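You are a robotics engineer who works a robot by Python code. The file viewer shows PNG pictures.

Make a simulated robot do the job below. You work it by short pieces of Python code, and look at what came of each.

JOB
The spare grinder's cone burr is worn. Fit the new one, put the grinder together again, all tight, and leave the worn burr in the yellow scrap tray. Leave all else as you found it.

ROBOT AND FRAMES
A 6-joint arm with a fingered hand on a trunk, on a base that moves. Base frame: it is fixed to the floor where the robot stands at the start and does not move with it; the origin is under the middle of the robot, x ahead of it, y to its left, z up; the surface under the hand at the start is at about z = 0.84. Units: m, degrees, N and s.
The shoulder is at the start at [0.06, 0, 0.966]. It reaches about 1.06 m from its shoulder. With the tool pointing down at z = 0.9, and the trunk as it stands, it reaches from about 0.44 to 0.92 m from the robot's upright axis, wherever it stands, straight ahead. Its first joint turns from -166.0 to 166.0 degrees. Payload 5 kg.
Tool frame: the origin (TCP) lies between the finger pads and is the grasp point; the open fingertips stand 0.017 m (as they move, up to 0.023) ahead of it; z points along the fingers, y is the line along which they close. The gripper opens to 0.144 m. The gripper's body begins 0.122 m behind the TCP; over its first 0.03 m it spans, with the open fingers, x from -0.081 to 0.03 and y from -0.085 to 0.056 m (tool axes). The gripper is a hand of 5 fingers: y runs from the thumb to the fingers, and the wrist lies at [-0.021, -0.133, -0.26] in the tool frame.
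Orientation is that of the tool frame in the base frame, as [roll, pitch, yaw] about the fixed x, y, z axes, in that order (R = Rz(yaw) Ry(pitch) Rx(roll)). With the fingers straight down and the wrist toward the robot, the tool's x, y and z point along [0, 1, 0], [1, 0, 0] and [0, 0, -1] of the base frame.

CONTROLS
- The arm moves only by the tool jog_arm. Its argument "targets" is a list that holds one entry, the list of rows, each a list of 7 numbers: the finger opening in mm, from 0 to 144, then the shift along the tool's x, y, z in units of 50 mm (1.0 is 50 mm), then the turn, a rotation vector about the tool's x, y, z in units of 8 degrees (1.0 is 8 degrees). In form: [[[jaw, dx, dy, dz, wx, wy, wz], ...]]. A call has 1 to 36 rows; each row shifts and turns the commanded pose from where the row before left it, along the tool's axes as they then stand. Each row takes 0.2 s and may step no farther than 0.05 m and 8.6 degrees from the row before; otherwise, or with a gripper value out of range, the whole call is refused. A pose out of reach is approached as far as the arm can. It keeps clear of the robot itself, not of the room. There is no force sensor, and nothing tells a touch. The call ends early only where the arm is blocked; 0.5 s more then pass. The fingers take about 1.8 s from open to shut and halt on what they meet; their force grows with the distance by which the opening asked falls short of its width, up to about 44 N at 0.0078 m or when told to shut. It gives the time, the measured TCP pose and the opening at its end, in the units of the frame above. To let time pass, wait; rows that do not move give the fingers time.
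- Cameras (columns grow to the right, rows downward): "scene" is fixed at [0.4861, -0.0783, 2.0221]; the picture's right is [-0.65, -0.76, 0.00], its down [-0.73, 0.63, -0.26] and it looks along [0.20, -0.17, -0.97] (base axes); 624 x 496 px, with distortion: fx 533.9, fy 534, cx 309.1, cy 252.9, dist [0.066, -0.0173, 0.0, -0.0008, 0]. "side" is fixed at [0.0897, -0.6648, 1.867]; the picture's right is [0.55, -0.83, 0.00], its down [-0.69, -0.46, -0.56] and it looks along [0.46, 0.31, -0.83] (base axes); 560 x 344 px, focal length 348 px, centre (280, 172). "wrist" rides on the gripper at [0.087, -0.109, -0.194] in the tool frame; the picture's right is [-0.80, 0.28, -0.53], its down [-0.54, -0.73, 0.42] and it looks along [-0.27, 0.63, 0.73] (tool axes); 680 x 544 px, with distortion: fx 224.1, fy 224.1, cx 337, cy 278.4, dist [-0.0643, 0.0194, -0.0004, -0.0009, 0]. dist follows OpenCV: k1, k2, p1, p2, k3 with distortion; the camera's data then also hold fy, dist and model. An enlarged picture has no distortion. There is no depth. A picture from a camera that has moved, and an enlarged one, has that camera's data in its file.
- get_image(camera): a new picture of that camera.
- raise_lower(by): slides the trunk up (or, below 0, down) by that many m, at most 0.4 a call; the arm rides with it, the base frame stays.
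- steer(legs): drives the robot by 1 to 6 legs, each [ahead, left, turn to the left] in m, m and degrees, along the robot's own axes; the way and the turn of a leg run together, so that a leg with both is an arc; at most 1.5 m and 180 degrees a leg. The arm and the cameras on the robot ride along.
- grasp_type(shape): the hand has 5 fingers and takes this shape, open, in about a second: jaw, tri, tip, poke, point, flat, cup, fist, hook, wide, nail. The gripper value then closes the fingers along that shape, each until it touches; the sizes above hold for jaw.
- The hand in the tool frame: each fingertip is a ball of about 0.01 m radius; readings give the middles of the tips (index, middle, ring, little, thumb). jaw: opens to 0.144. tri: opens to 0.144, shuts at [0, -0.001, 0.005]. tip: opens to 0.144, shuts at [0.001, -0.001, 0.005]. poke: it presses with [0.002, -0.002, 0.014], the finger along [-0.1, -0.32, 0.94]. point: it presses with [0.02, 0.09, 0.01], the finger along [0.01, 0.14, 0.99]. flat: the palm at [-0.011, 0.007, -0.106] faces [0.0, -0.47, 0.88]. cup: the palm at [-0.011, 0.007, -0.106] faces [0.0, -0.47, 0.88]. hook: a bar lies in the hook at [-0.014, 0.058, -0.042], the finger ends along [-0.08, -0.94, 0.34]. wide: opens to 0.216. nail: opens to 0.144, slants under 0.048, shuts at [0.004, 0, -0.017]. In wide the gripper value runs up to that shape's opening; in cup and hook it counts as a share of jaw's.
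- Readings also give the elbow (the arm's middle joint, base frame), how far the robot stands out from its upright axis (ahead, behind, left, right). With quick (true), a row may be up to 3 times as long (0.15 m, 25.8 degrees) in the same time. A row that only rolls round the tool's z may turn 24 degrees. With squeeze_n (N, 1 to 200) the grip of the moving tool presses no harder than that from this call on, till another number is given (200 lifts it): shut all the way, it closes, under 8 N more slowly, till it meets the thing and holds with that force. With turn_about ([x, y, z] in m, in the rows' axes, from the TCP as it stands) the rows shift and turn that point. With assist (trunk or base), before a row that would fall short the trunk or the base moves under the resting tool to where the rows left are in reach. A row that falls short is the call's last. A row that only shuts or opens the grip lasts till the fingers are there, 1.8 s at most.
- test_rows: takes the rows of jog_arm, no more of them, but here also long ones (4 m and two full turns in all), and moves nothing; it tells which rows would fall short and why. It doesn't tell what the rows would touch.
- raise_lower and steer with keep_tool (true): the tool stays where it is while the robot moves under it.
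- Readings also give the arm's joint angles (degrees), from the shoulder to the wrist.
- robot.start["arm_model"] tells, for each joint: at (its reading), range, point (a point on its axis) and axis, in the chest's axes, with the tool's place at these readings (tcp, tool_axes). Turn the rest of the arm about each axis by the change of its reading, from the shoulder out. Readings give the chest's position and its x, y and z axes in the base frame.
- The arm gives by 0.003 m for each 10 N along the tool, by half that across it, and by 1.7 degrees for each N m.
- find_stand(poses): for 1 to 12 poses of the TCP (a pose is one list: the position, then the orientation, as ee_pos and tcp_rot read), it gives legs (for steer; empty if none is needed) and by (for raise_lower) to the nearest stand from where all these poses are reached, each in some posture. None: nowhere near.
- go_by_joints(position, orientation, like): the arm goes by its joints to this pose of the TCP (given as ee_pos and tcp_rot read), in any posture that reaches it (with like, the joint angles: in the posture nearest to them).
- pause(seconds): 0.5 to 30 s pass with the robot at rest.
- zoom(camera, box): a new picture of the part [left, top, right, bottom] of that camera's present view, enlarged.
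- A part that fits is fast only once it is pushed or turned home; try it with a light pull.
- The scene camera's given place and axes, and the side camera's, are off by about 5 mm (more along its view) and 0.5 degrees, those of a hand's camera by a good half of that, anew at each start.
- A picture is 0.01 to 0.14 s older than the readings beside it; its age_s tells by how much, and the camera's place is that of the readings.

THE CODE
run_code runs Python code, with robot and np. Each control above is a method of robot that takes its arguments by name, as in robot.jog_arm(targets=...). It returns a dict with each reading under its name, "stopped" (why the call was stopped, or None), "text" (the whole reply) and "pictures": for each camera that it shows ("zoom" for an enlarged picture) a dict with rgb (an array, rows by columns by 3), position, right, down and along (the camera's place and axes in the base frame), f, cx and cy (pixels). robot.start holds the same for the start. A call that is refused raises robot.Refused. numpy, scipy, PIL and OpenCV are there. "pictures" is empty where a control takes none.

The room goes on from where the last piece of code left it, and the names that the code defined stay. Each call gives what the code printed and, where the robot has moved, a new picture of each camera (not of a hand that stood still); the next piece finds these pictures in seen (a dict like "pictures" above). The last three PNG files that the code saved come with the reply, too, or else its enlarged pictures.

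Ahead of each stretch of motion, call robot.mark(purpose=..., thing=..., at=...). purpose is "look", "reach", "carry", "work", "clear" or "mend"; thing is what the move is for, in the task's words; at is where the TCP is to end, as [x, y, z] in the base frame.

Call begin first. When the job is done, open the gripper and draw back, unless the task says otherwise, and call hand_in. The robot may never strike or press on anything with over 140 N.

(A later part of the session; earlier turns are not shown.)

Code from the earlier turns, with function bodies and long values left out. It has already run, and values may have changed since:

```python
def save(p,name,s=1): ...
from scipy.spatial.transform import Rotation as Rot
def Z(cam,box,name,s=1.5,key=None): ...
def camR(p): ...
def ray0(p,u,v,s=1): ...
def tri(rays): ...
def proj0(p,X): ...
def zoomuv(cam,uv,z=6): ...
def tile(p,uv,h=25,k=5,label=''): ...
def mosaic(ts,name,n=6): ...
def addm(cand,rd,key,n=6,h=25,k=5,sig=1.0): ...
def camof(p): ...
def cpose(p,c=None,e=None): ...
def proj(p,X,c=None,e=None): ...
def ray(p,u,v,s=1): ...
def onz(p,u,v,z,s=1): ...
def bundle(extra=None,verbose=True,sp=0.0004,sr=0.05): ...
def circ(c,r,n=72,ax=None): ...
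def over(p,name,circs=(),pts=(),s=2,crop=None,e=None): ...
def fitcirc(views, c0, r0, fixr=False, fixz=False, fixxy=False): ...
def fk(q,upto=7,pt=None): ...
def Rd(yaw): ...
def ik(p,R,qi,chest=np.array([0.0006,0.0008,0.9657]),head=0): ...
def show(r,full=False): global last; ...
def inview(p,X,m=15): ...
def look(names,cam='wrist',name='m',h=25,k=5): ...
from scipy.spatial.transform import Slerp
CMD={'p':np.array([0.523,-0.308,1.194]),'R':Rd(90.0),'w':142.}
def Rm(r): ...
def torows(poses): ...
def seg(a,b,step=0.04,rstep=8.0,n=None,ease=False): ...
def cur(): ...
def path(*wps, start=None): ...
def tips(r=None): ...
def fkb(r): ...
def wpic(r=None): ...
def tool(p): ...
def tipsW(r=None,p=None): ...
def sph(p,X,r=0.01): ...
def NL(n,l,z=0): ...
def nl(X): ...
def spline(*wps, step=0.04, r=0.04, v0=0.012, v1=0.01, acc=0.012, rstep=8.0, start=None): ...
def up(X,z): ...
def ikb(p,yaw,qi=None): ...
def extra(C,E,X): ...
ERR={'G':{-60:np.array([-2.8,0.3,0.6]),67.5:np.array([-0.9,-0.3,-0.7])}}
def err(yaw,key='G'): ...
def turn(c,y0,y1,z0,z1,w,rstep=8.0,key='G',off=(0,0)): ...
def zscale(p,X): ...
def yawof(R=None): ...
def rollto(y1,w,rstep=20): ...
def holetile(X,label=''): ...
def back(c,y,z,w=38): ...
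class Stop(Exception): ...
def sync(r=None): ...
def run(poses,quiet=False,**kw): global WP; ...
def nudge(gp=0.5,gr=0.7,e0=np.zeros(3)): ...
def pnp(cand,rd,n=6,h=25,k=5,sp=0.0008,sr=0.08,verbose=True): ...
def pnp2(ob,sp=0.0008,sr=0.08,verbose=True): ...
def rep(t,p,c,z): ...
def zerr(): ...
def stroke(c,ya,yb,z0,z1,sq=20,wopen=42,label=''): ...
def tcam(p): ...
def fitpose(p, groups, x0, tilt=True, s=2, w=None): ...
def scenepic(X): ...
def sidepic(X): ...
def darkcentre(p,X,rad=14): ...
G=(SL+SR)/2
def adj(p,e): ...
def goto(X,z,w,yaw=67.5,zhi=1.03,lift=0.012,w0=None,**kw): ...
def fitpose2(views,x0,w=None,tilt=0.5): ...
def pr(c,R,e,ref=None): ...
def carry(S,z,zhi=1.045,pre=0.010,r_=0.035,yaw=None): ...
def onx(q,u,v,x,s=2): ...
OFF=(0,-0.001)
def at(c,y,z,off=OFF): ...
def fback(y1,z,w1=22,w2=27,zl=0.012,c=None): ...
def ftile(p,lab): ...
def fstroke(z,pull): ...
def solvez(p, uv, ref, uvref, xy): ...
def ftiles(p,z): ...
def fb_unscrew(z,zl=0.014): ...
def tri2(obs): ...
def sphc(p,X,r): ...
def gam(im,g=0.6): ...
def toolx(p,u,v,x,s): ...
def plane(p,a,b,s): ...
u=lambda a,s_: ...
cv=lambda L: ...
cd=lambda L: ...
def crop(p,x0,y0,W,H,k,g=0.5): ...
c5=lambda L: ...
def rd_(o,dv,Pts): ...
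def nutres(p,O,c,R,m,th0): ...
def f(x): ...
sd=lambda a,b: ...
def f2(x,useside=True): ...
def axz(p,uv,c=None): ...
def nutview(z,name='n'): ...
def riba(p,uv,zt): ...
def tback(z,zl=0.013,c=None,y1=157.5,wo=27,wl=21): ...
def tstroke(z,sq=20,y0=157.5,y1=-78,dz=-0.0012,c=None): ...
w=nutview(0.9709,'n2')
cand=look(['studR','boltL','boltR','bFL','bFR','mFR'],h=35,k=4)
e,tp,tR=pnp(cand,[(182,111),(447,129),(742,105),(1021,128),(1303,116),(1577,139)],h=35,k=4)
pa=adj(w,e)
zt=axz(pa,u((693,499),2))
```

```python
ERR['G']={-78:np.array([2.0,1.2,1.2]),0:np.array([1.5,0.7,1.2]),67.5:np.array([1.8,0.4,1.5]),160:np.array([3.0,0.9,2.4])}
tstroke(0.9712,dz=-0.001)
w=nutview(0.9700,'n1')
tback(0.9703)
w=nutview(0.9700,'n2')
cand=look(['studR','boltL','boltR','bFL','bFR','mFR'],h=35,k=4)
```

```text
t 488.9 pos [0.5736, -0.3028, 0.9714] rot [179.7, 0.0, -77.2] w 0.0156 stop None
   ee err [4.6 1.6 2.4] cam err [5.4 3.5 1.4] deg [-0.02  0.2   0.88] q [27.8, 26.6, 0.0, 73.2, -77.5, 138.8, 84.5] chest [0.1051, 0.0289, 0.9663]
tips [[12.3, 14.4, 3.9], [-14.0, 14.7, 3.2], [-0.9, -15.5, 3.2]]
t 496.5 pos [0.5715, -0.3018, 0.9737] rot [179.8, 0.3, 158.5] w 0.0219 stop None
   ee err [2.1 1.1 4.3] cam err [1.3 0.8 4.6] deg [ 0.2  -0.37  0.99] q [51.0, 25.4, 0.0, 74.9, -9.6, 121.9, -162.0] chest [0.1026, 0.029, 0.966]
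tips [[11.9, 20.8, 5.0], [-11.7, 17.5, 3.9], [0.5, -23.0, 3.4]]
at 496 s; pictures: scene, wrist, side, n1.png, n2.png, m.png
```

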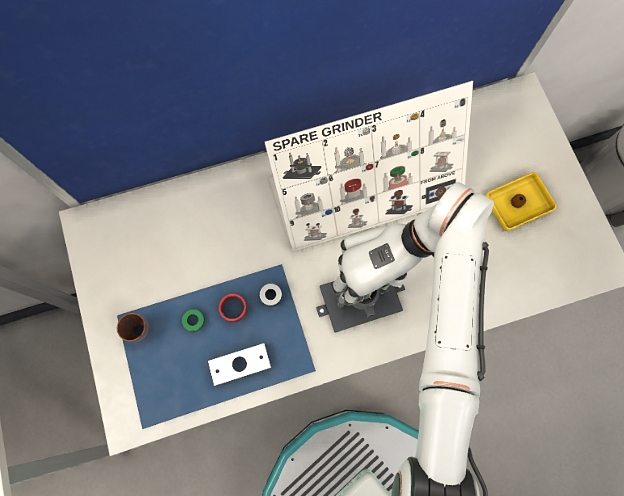

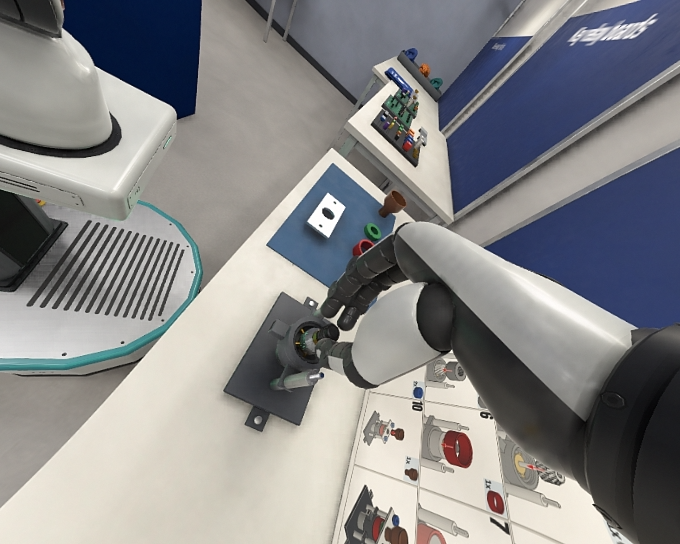

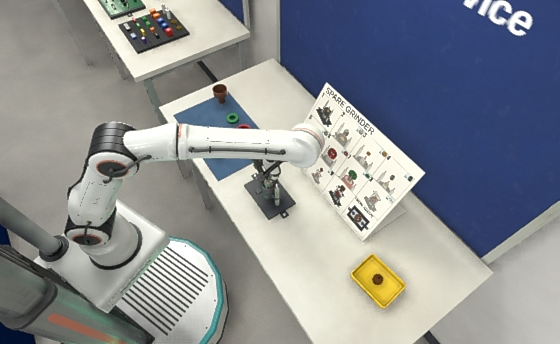

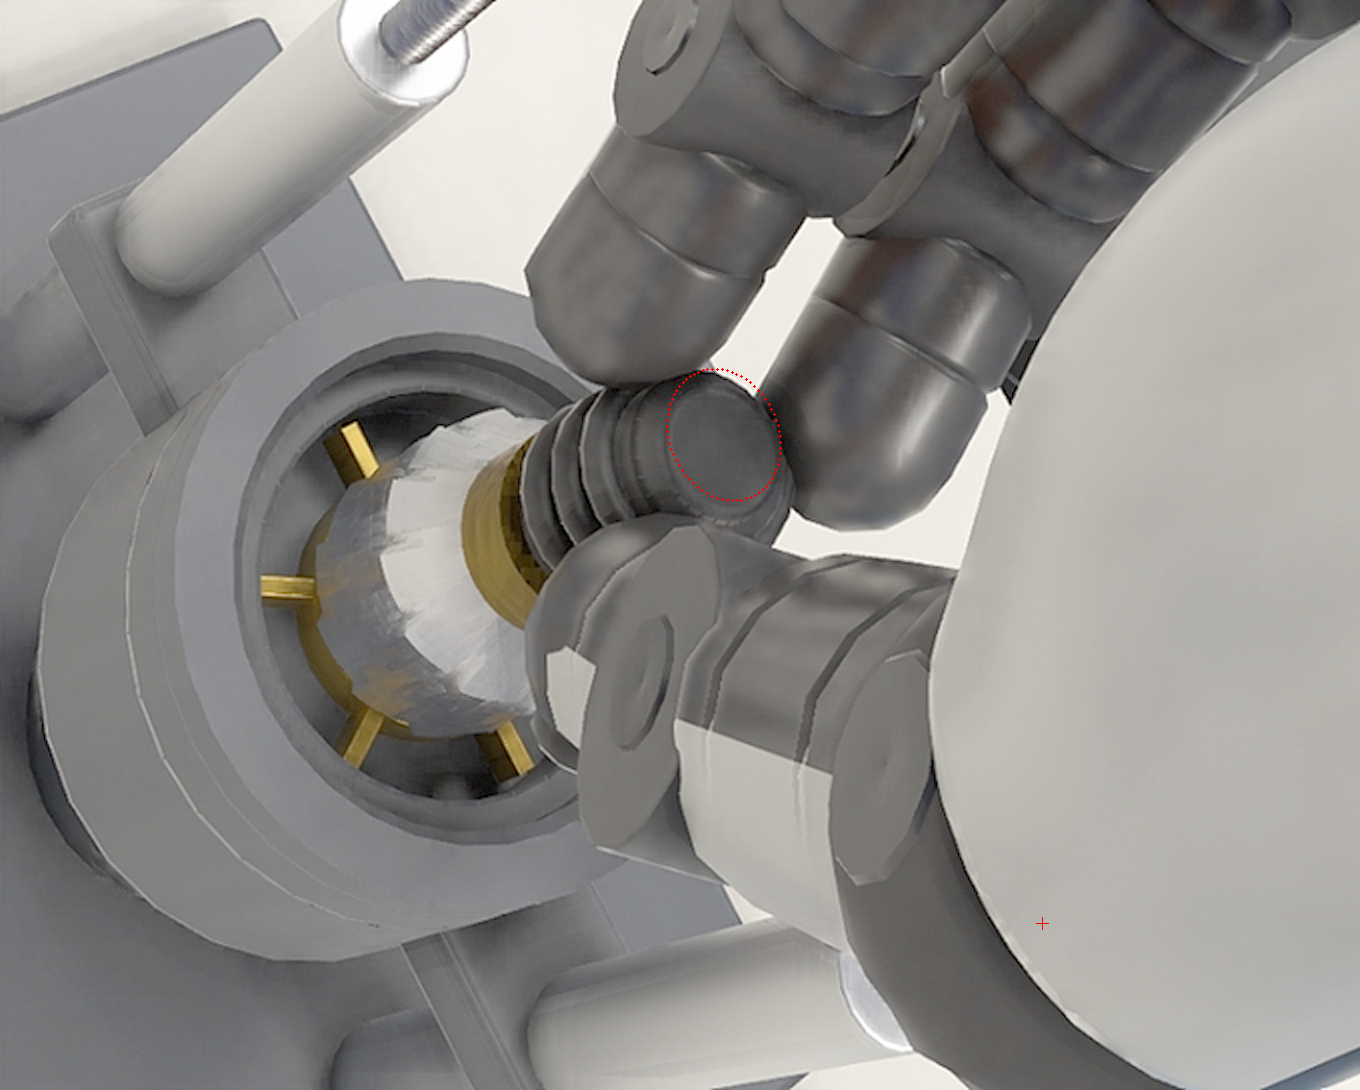

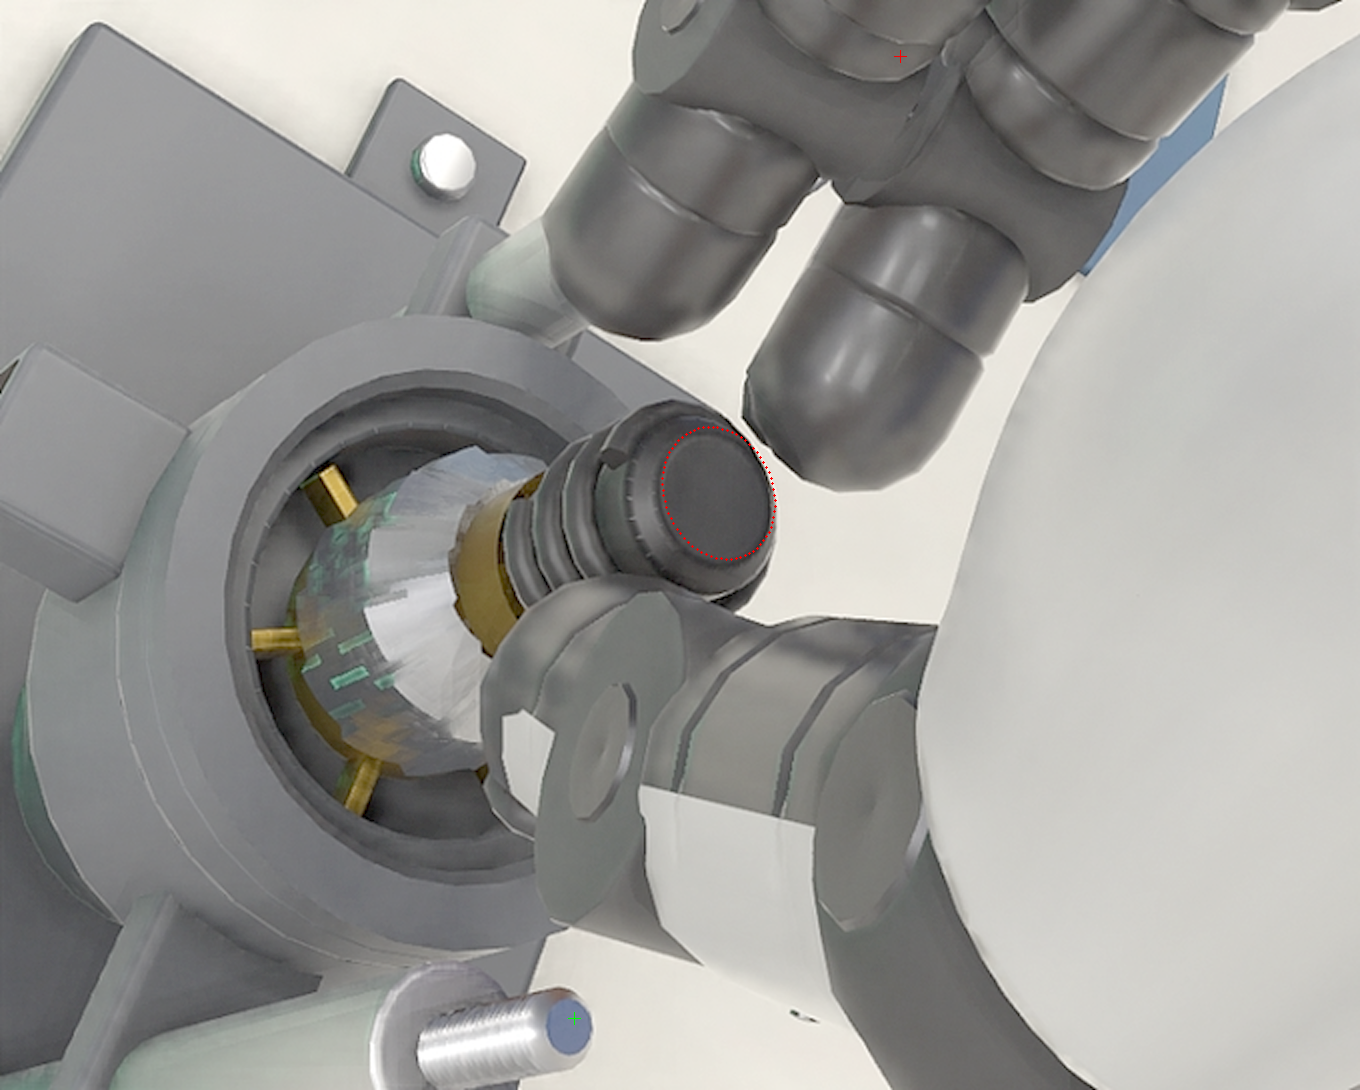

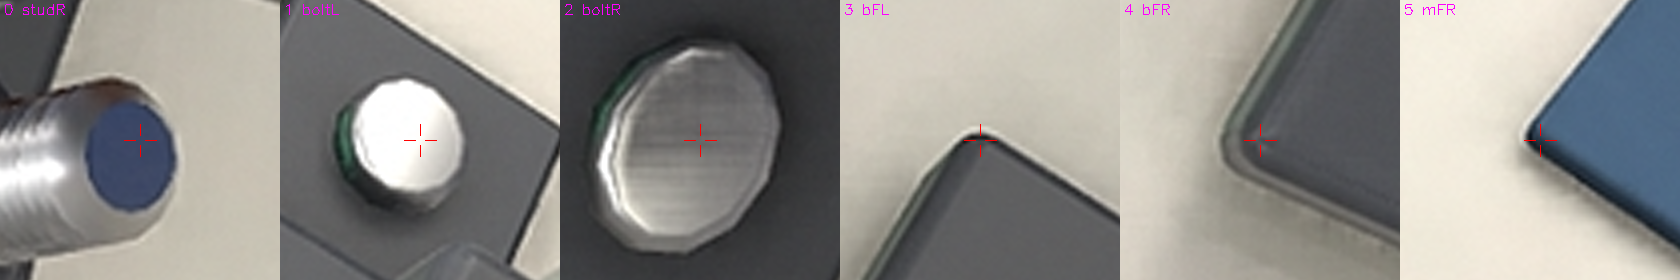

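```python
e,tp,tR=pnp(cand,[(130,156),(408,133),(695,143),(980,134),(1245,142),(1527,137)],h=35,k=4)
pa=adj(w,e); zt=axz(pa,u((714,494),2)); print('top',zt,'rib',riba(pa,u((612,458),2),zt[0]),'nut in tool',tR.T@(up(G,zt[0])-tp)*1000)
ERR['G']={-78:np.array([2.6,1.6,1.0]),0:np.array([1.5,0.7,1.0]),67.5:np.array([1.8,0.4,1.0]),160:np.array([2.4,0.9,1.0])}
tstroke(0.9705,dz=-0.001,sq=24)
w=nutview(0.9690,'n1')
tback(0.9685,zl=0.015,y1=112,wl=24)
w=nutview(0.9690,'n2')
cand=look(['studL','boltL','boltR','bFL','bFR','mFR','mBR'],h=35,k=4)
```

```text
pnp res 2.91 e [ 0.41  0.76 -0.14] [-0.09 -0.02 -0.09] tool [ 0.5713 -0.3018  0.9738] err [1.93 1.09 4.42] [ 0.11 -0.4   0.9 ]
top (np.float64(0.969878312569467), np.float64(0.0013762556822164414)) rib (np.float64(159.84236655130087), np.float64(8.951822428246723)) nut in tool [-1.0057 -0.8227  3.9695]
t 503.7 pos [0.5725, -0.3041, 0.9725] rot [-179.9, -0.2, -77.2] w 0.0139 stop None
   ee err [4.1 0.7 4. ] cam err [4.2 2.  3.6] deg [-0.2  -0.14  0.74] q [28.0, 26.3, 0.0, 73.5, -77.0, 138.2, 85.0] chest [0.1057, 0.0288, 0.9657]
tips [[10.5, 13.0, 4.2], [-12.6, 13.0, 3.6], [1.2, -17.2, 4.9]]
t 510.3 pos [0.5721, -0.3003, 0.9744] rot [-179.9, 0.0, 112.9] w 0.0245 stop None
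   ee err [1.3 2.9 5.4] cam err [1.3 2.8 4.6] deg [-0.08  0.01  0.74] q [53.8, 8.7, 0.0, 97.1, 15.1, 82.1, -112.6] chest [0.1034, 0.0301, 0.9655]
tips [[12.8, 21.9, 6.1], [-13.5, 22.5, 5.8], [-0.1, -22.9, 3.7]]
at 510 s; pictures: scene, wrist, side, n1.png, n2.png, m.png
```

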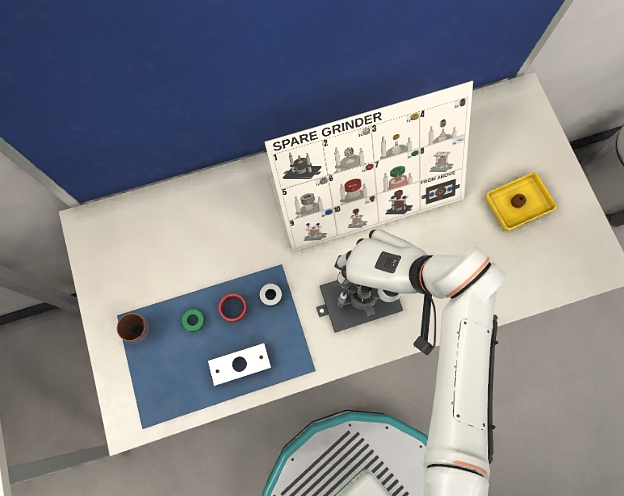

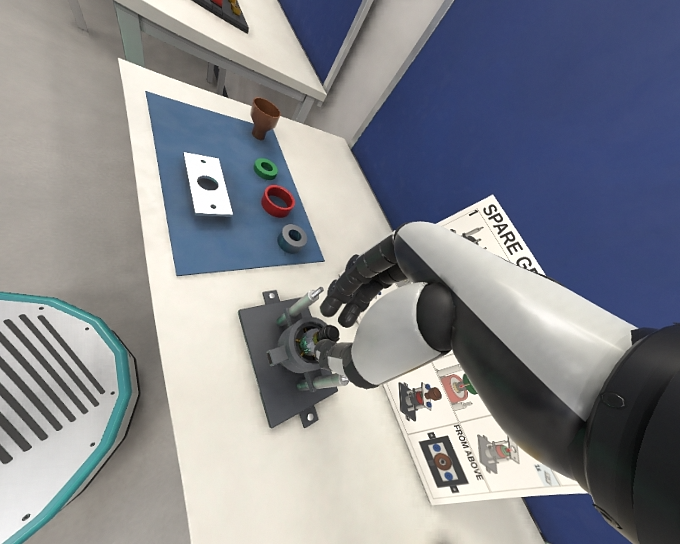

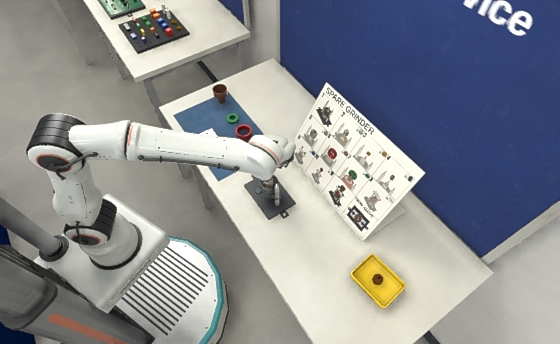

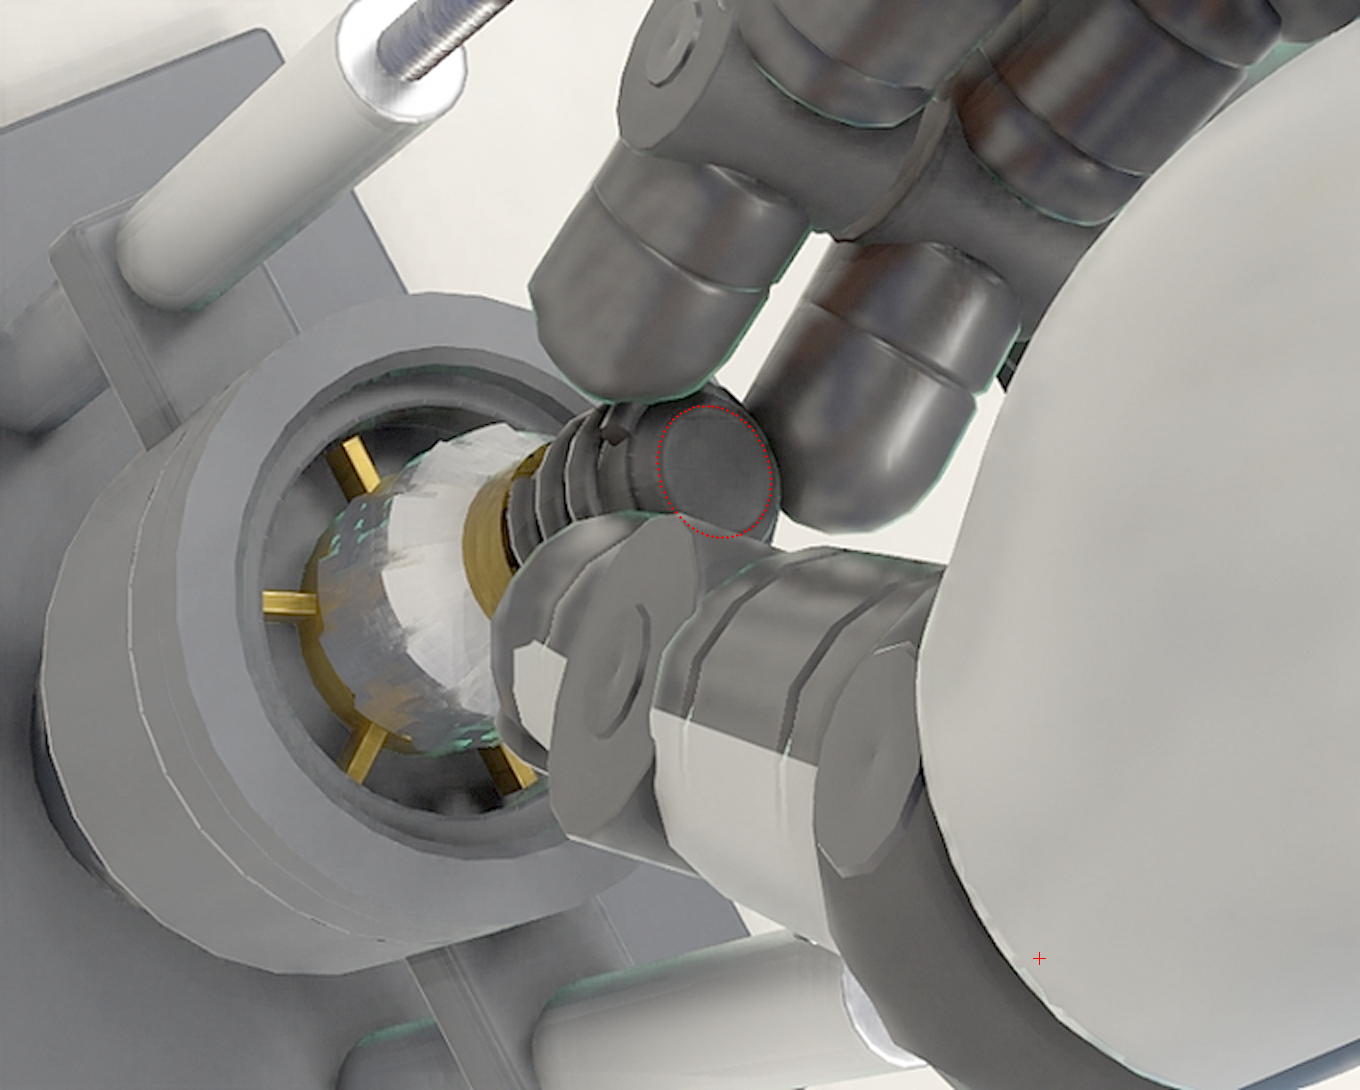

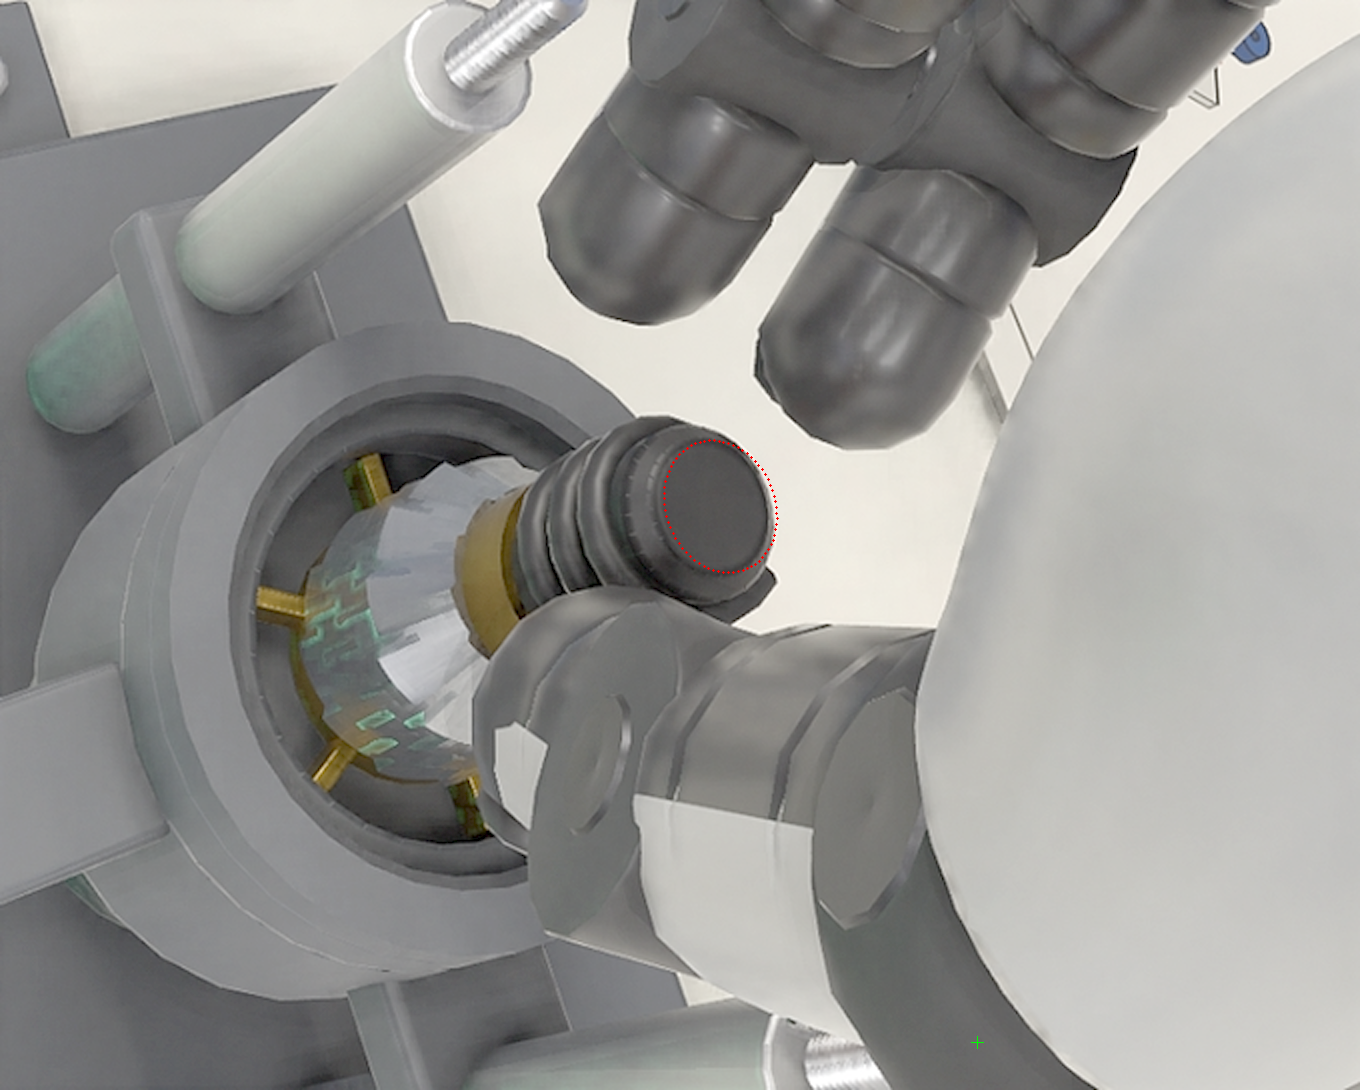

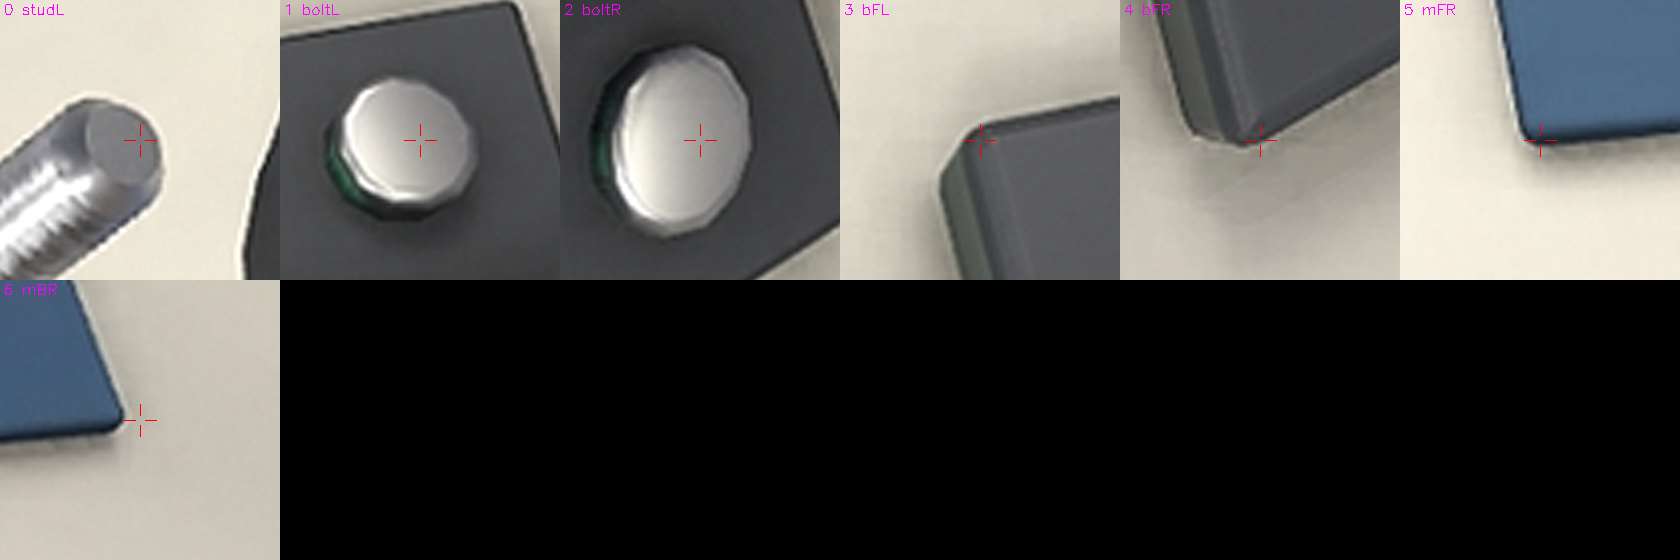

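```python
e,tp,tR=pnp(cand,[(121,147),(409,137),(686,137),(970,129),(1250,146),(1524,141),(124,420)],h=35,k=4)
pa=adj(w,e); zt=axz(pa,u((711,507),2)); print('top',zt,'rib',riba(pa,u((769,574),2),zt[0]),'nut in tool',tR.T@(up(G,zt[0])-tp)*1000)
ERR['G']=ERR['Gold']
def anchor(tp,tR,useerr=True):
    CMD['p']=tp-(err(yawof(tR)) if useerr else 0); CMD['R']=Rot.from_matrix([tR,Rm(last)]).mean().as_matrix()
anchor(tp,tR); print(CMD)
s=Z('scene',[330,262,398,316],'x',s=1.2)
```

```text
pnp res 3.73 e [ 0.38 -0.08  0.51] [-0.05 -0.01 -0.05] tool [ 0.5724 -0.3008  0.9742] err [1.66 2.46 5.22] [-0.13 -0.    0.69]
top (np.float64(0.9687684010066377), np.float64(0.013120829035124421)) rib (np.float64(-73.21691532228172), np.float64(9.25905477391267)) nut in tool [-1.8176 -1.2957  5.4534]
{'p': array([ 0.5724, -0.3001,  0.9744]), 'R': array([[-0.3874,  0.9219, -0.0008],
       [ 0.9219,  0.3874, -0.0015],
       [-0.0011, -0.0013, -1.    ]]), 'w': 24}
at 510 s; pictures: x.png
```

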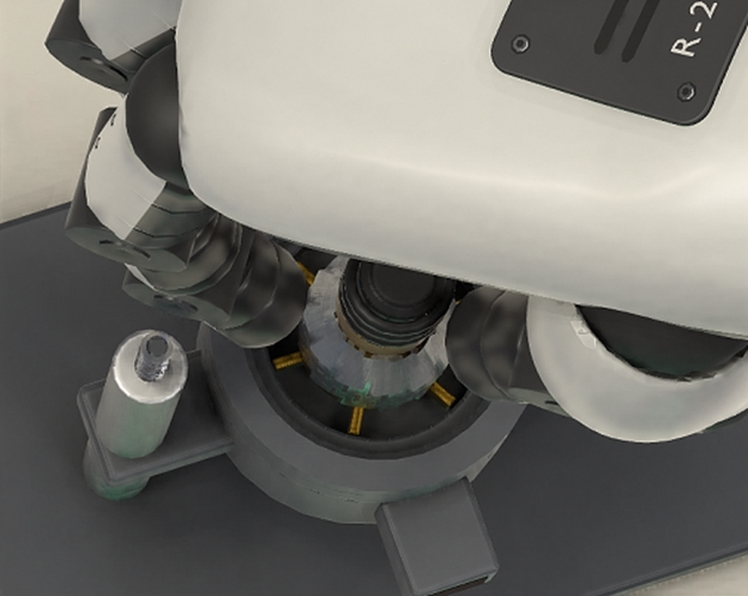

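```python
robot.mark(purpose='work',thing='feed nut',at=[0.572,-0.303,0.966])
z=0.9662
ps=path(dict(p=at(G,112,z),yaw=112,step=0.004),dict(w=0,n=1))
run(ps,squeeze_n=34)
w=nutview(0.9688,'n1')
run(turn(G,112,25,z,z-0.0004,0,6.5,off=OFF))
w=nutview(0.9685,'n2')
```

```text
t 512.5 pos [0.5721, -0.3028, 0.964] rot [-179.8, -0.2, 112.0] w 0.0098 stop None
   ee err [-0.8 -0.9 -2.3] cam err [-0.  -1.1 -2.4] deg [0.17 0.12 0.13] q [53.9, 9.2, 0.0, 97.9, 15.9, 80.6, -112.3] chest [0.1033, 0.0302, 0.9654]
tips [[13.0, 11.0, 5.5], [-13.2, 12.7, 4.7], [0.1, -17.8, 4.5]]
t 515.8 pos [0.5738, -0.3022, 0.9654] rot [179.7, 0.0, 25.3] w 0.0072 stop None
   ee err [ 1.3  1.7 -0.7] cam err [ 2.5  0.6 -2.8] deg [-0.31 -0.19  0.32] q [33.5, -6.5, 0.0, 115.6, -40.8, 48.0, 35.3] chest [0.1033, 0.0302, 0.9662]
tips [[12.8, 9.1, 5.8], [-14.5, 11.9, 5.6], [-2.8, -16.9, 2.8]]
at 516 s; pictures: scene, wrist, side, n1.png, n2.png
```

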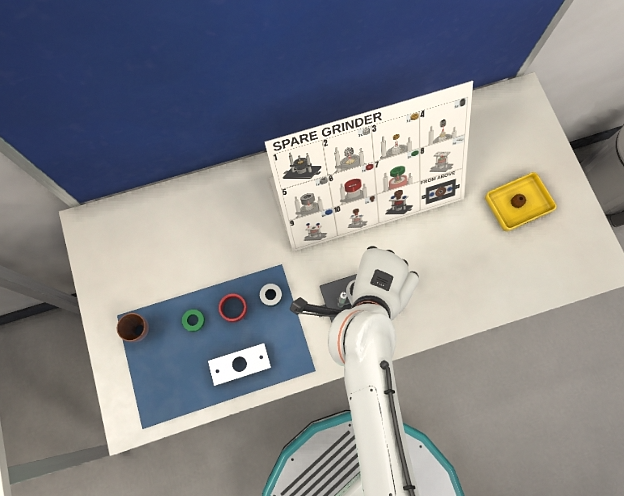

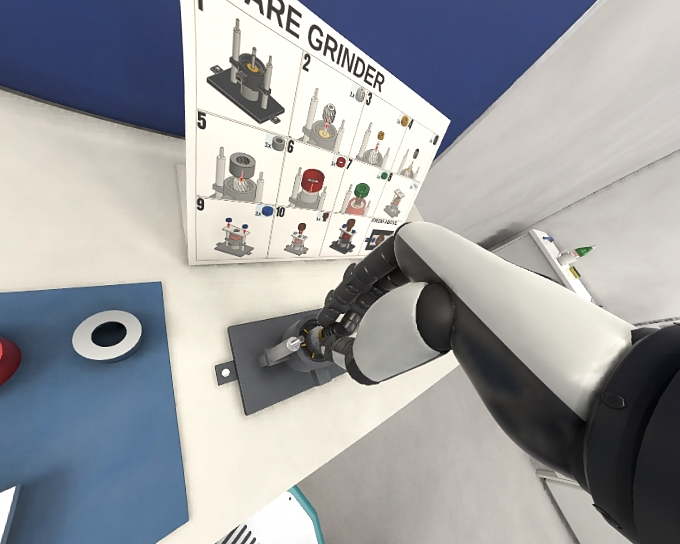

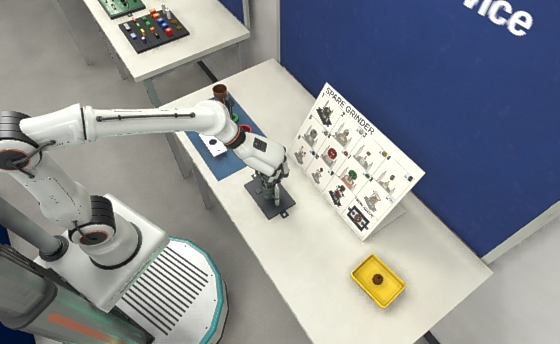

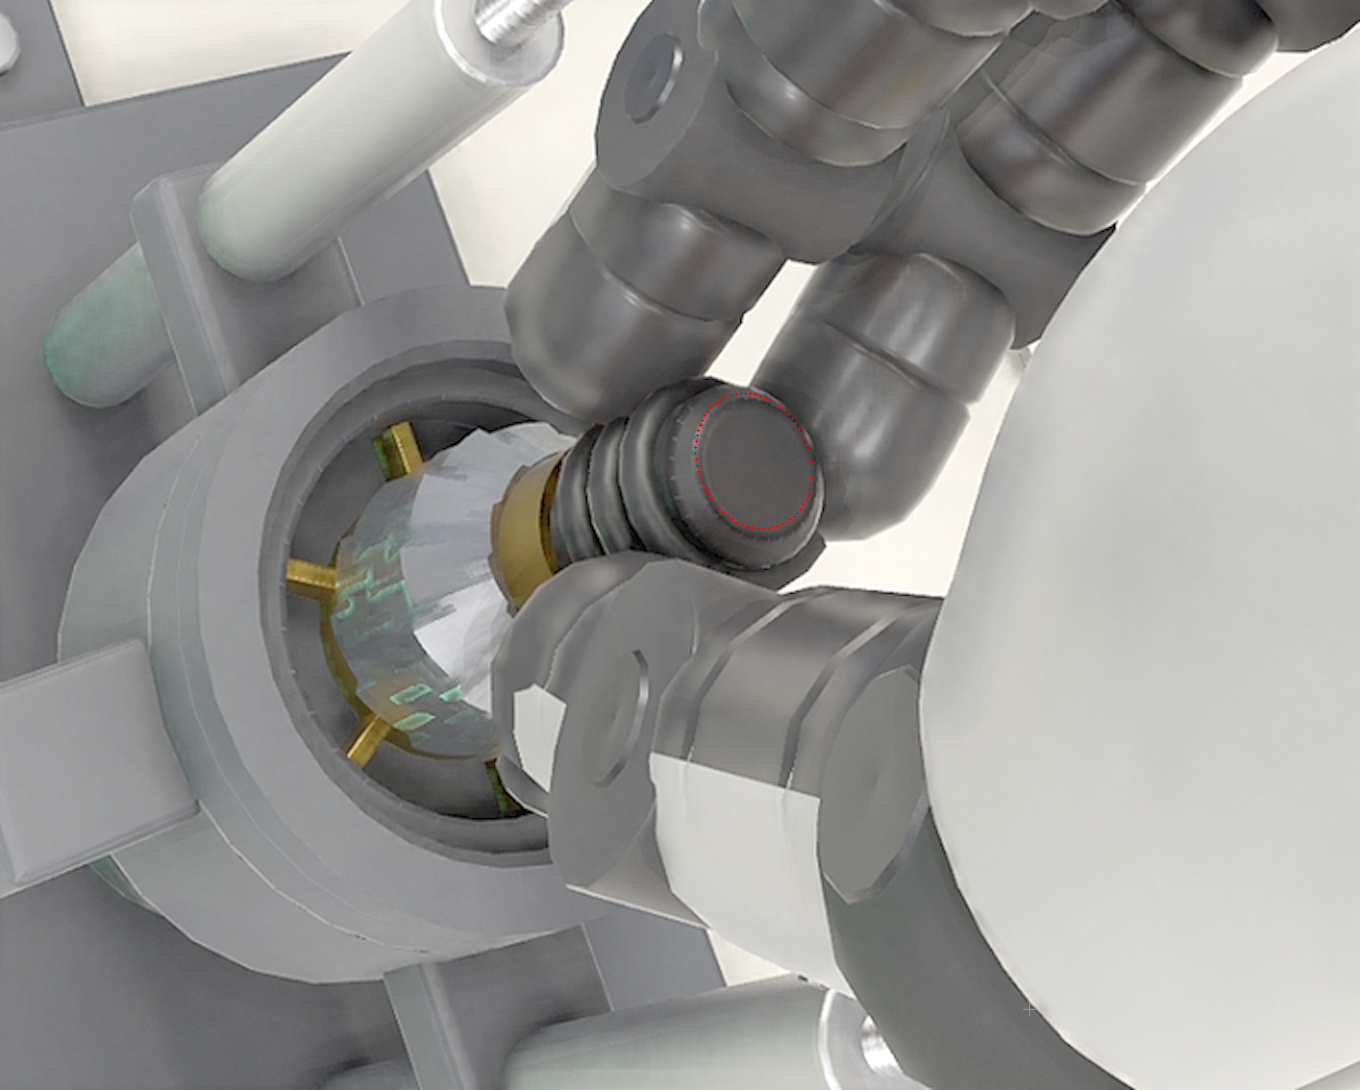

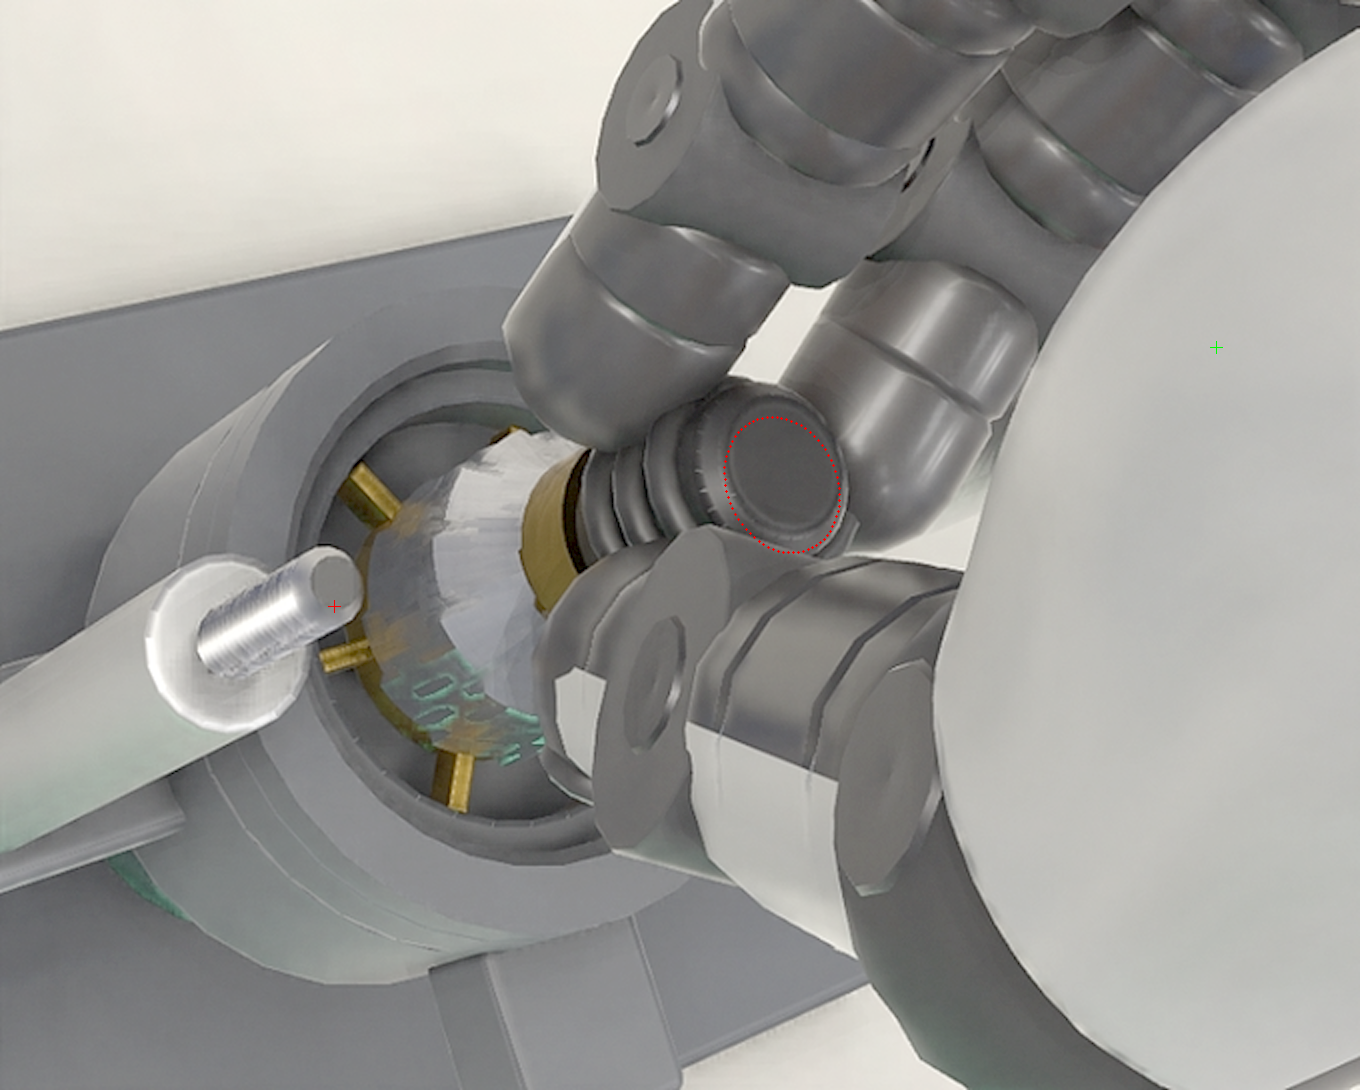

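```python
nudge(0.6,0.5,e0=err(25))
z=0.9655
ps=[(CMD['p'].copy(),CMD['R'].copy(),0),(CMD['p'].copy(),CMD['R'].copy(),24)]+turn(G,25,112,z,z,24,8.4,off=OFF)
run(ps)
w=nutview(0.9685,'n1')
cand=look(['studL','boltL','boltR','bFL','bFR','mFR','mBR'],h=35,k=4)
```

```text
t 519.7 pos [0.5718, -0.303, 0.9649] rot [180.0, -0.2, 112.0] w 0.0249 stop None
   ee err [-1.1 -1.1 -0.7] cam err [-1.6 -1.2 -1. ] deg [ 0.35 -0.05 -0.02] q [54.2, 9.1, 0.0, 97.9, 16.0, 80.8, -112.4] chest [0.1025, 0.0287, 0.9669]
tips [[12.1, 22.3, 6.3], [-12.9, 21.5, 6.1], [0.1, -23.8, 3.7]]
at 520 s; pictures: scene, wrist, side, n1.png, m.png
```

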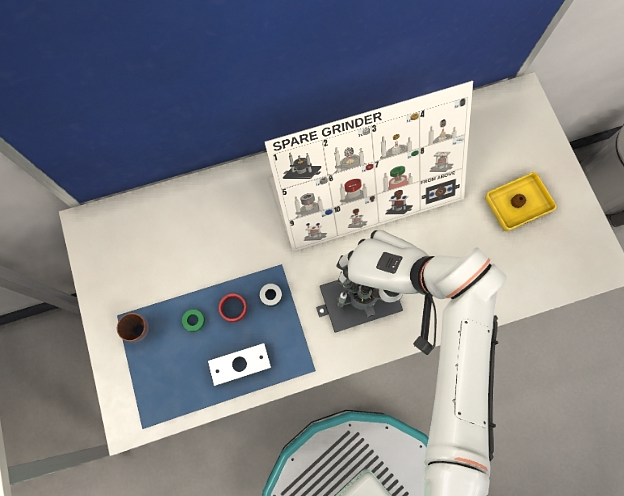

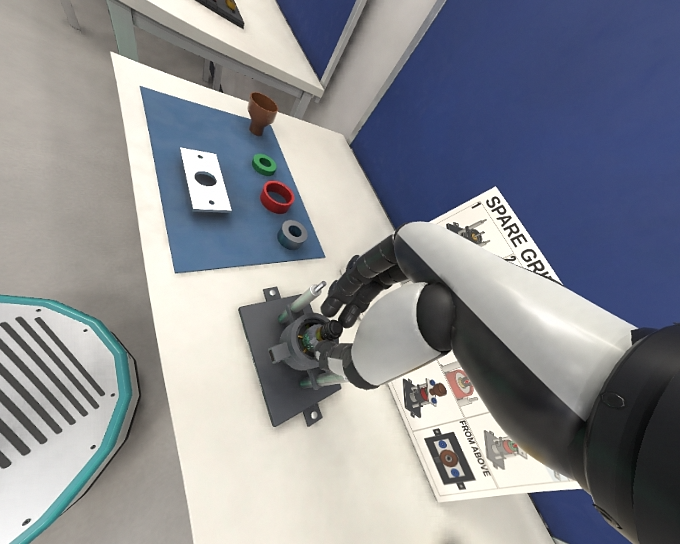

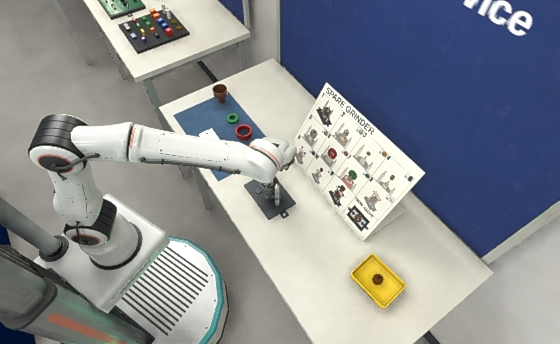

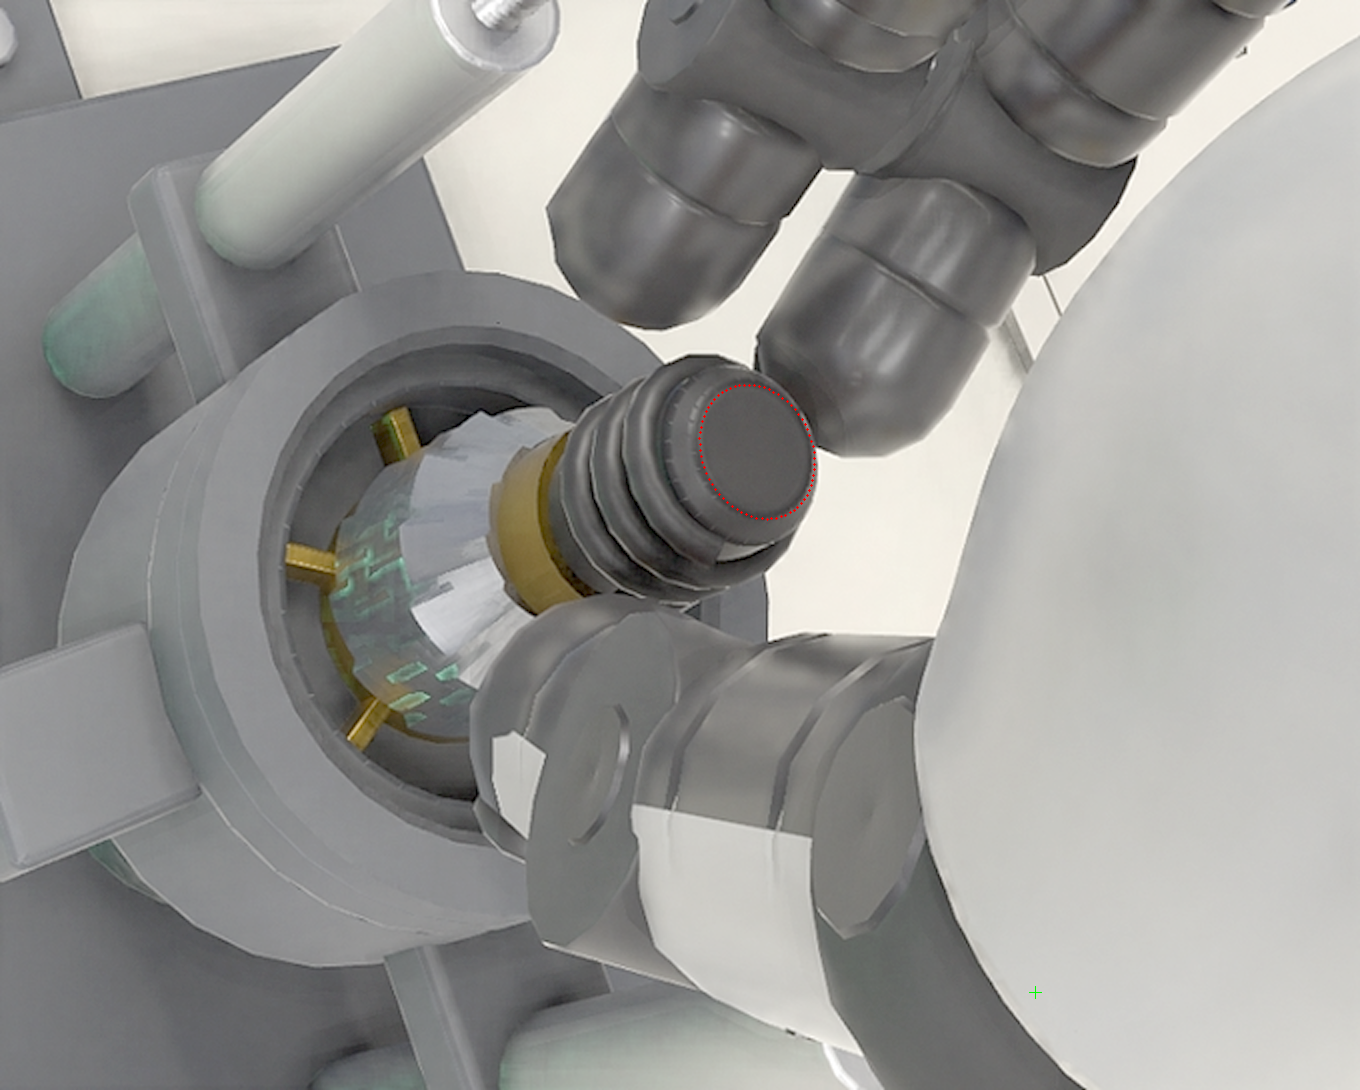

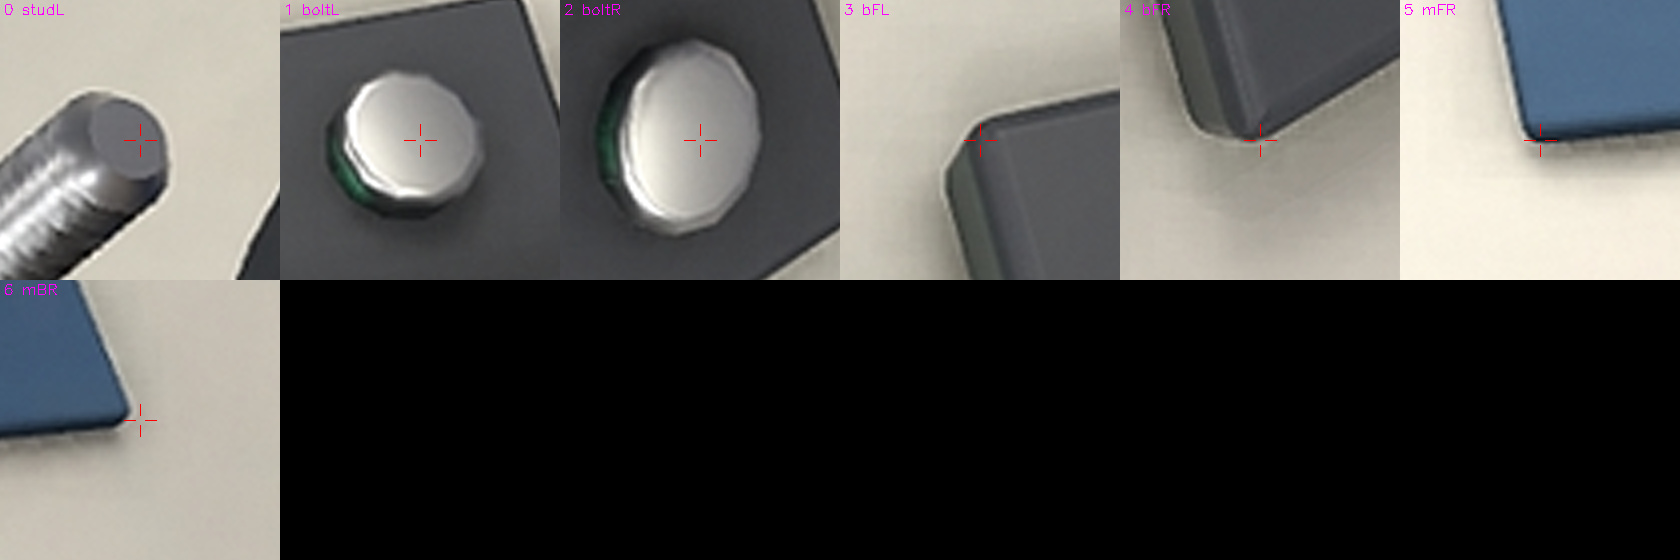

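```python
e,tp,tR=pnp(cand,[(127,138),(414,133),(695,134),(977,123),(1258,140),(1528,136),(129,413)],h=35,k=4)
pa=adj(w,e); zt=axz(pa,u((754,450),2)); print('top',zt,'rib',riba(pa,u((716,553),2),zt[0]),'nut in tool',tR.T@(up(G,zt[0])-tp)*1000)
anchor(tp,tR); z=0.9652
run([(at(G,112,z),Rd(112),24),(at(G,112,z),Rd(112),0)],squeeze_n=38)
w=nutview(0.9685,'n1')
run(turn(G,112,62,z,z-0.0002,0,6.3,off=OFF))
w=nutview(0.9685,'n2')
```

```text
pnp res 4.09 e [ 0.28 -0.14  0.01] [-0.03  0.02 -0.08] tool [ 0.5714 -0.3035  0.9647] err [-1.49 -1.6  -0.99] [ 0.32 -0.03 -0.1 ]
top (np.float64(0.9684295888803025), np.float64(0.14669882589201497)) rib (np.float64(-149.4096543144398), np.float64(8.694734825640378)) nut in tool [ 0.3474  0.7437 -3.7683]
t 521.0 pos [0.5732, -0.3022, 0.9664] rot [179.8, 0.0, 111.8] w 0.0099 stop None
   ee err [ 0.3 -0.3  1.1] cam err [ 0.8  0.8 -1. ] deg [ 0.17 -0.27 -0.18] q [54.0, 8.9, 0.0, 98.2, 16.4, 80.3, -112.3] chest [0.1026, 0.0287, 0.9669]
tips [[11.9, 12.5, 6.2], [-12.3, 15.1, 5.9], [0.5, -21.4, 4.5]]
t 523.0 pos [0.5683, -0.3047, 0.9649] rot [179.9, -0.4, 62.6] w 0.0051 stop None
   ee err [-4.5 -1.7 -0.1] cam err [-2.7 -1.4 -1.7] deg [ 0.21 -0.29  0.66] q [46.5, -5.8, 0.0, 114.9, 8.2, 43.0, -42.0] chest [0.1016, 0.0294, 0.9652]
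tips [[12.7, 12.8, 6.2], [-13.8, -2.6, -2.3], [-2.9, -14.9, 1.7]]
at 523 s; pictures: scene, wrist, side, n1.png, n2.png
```

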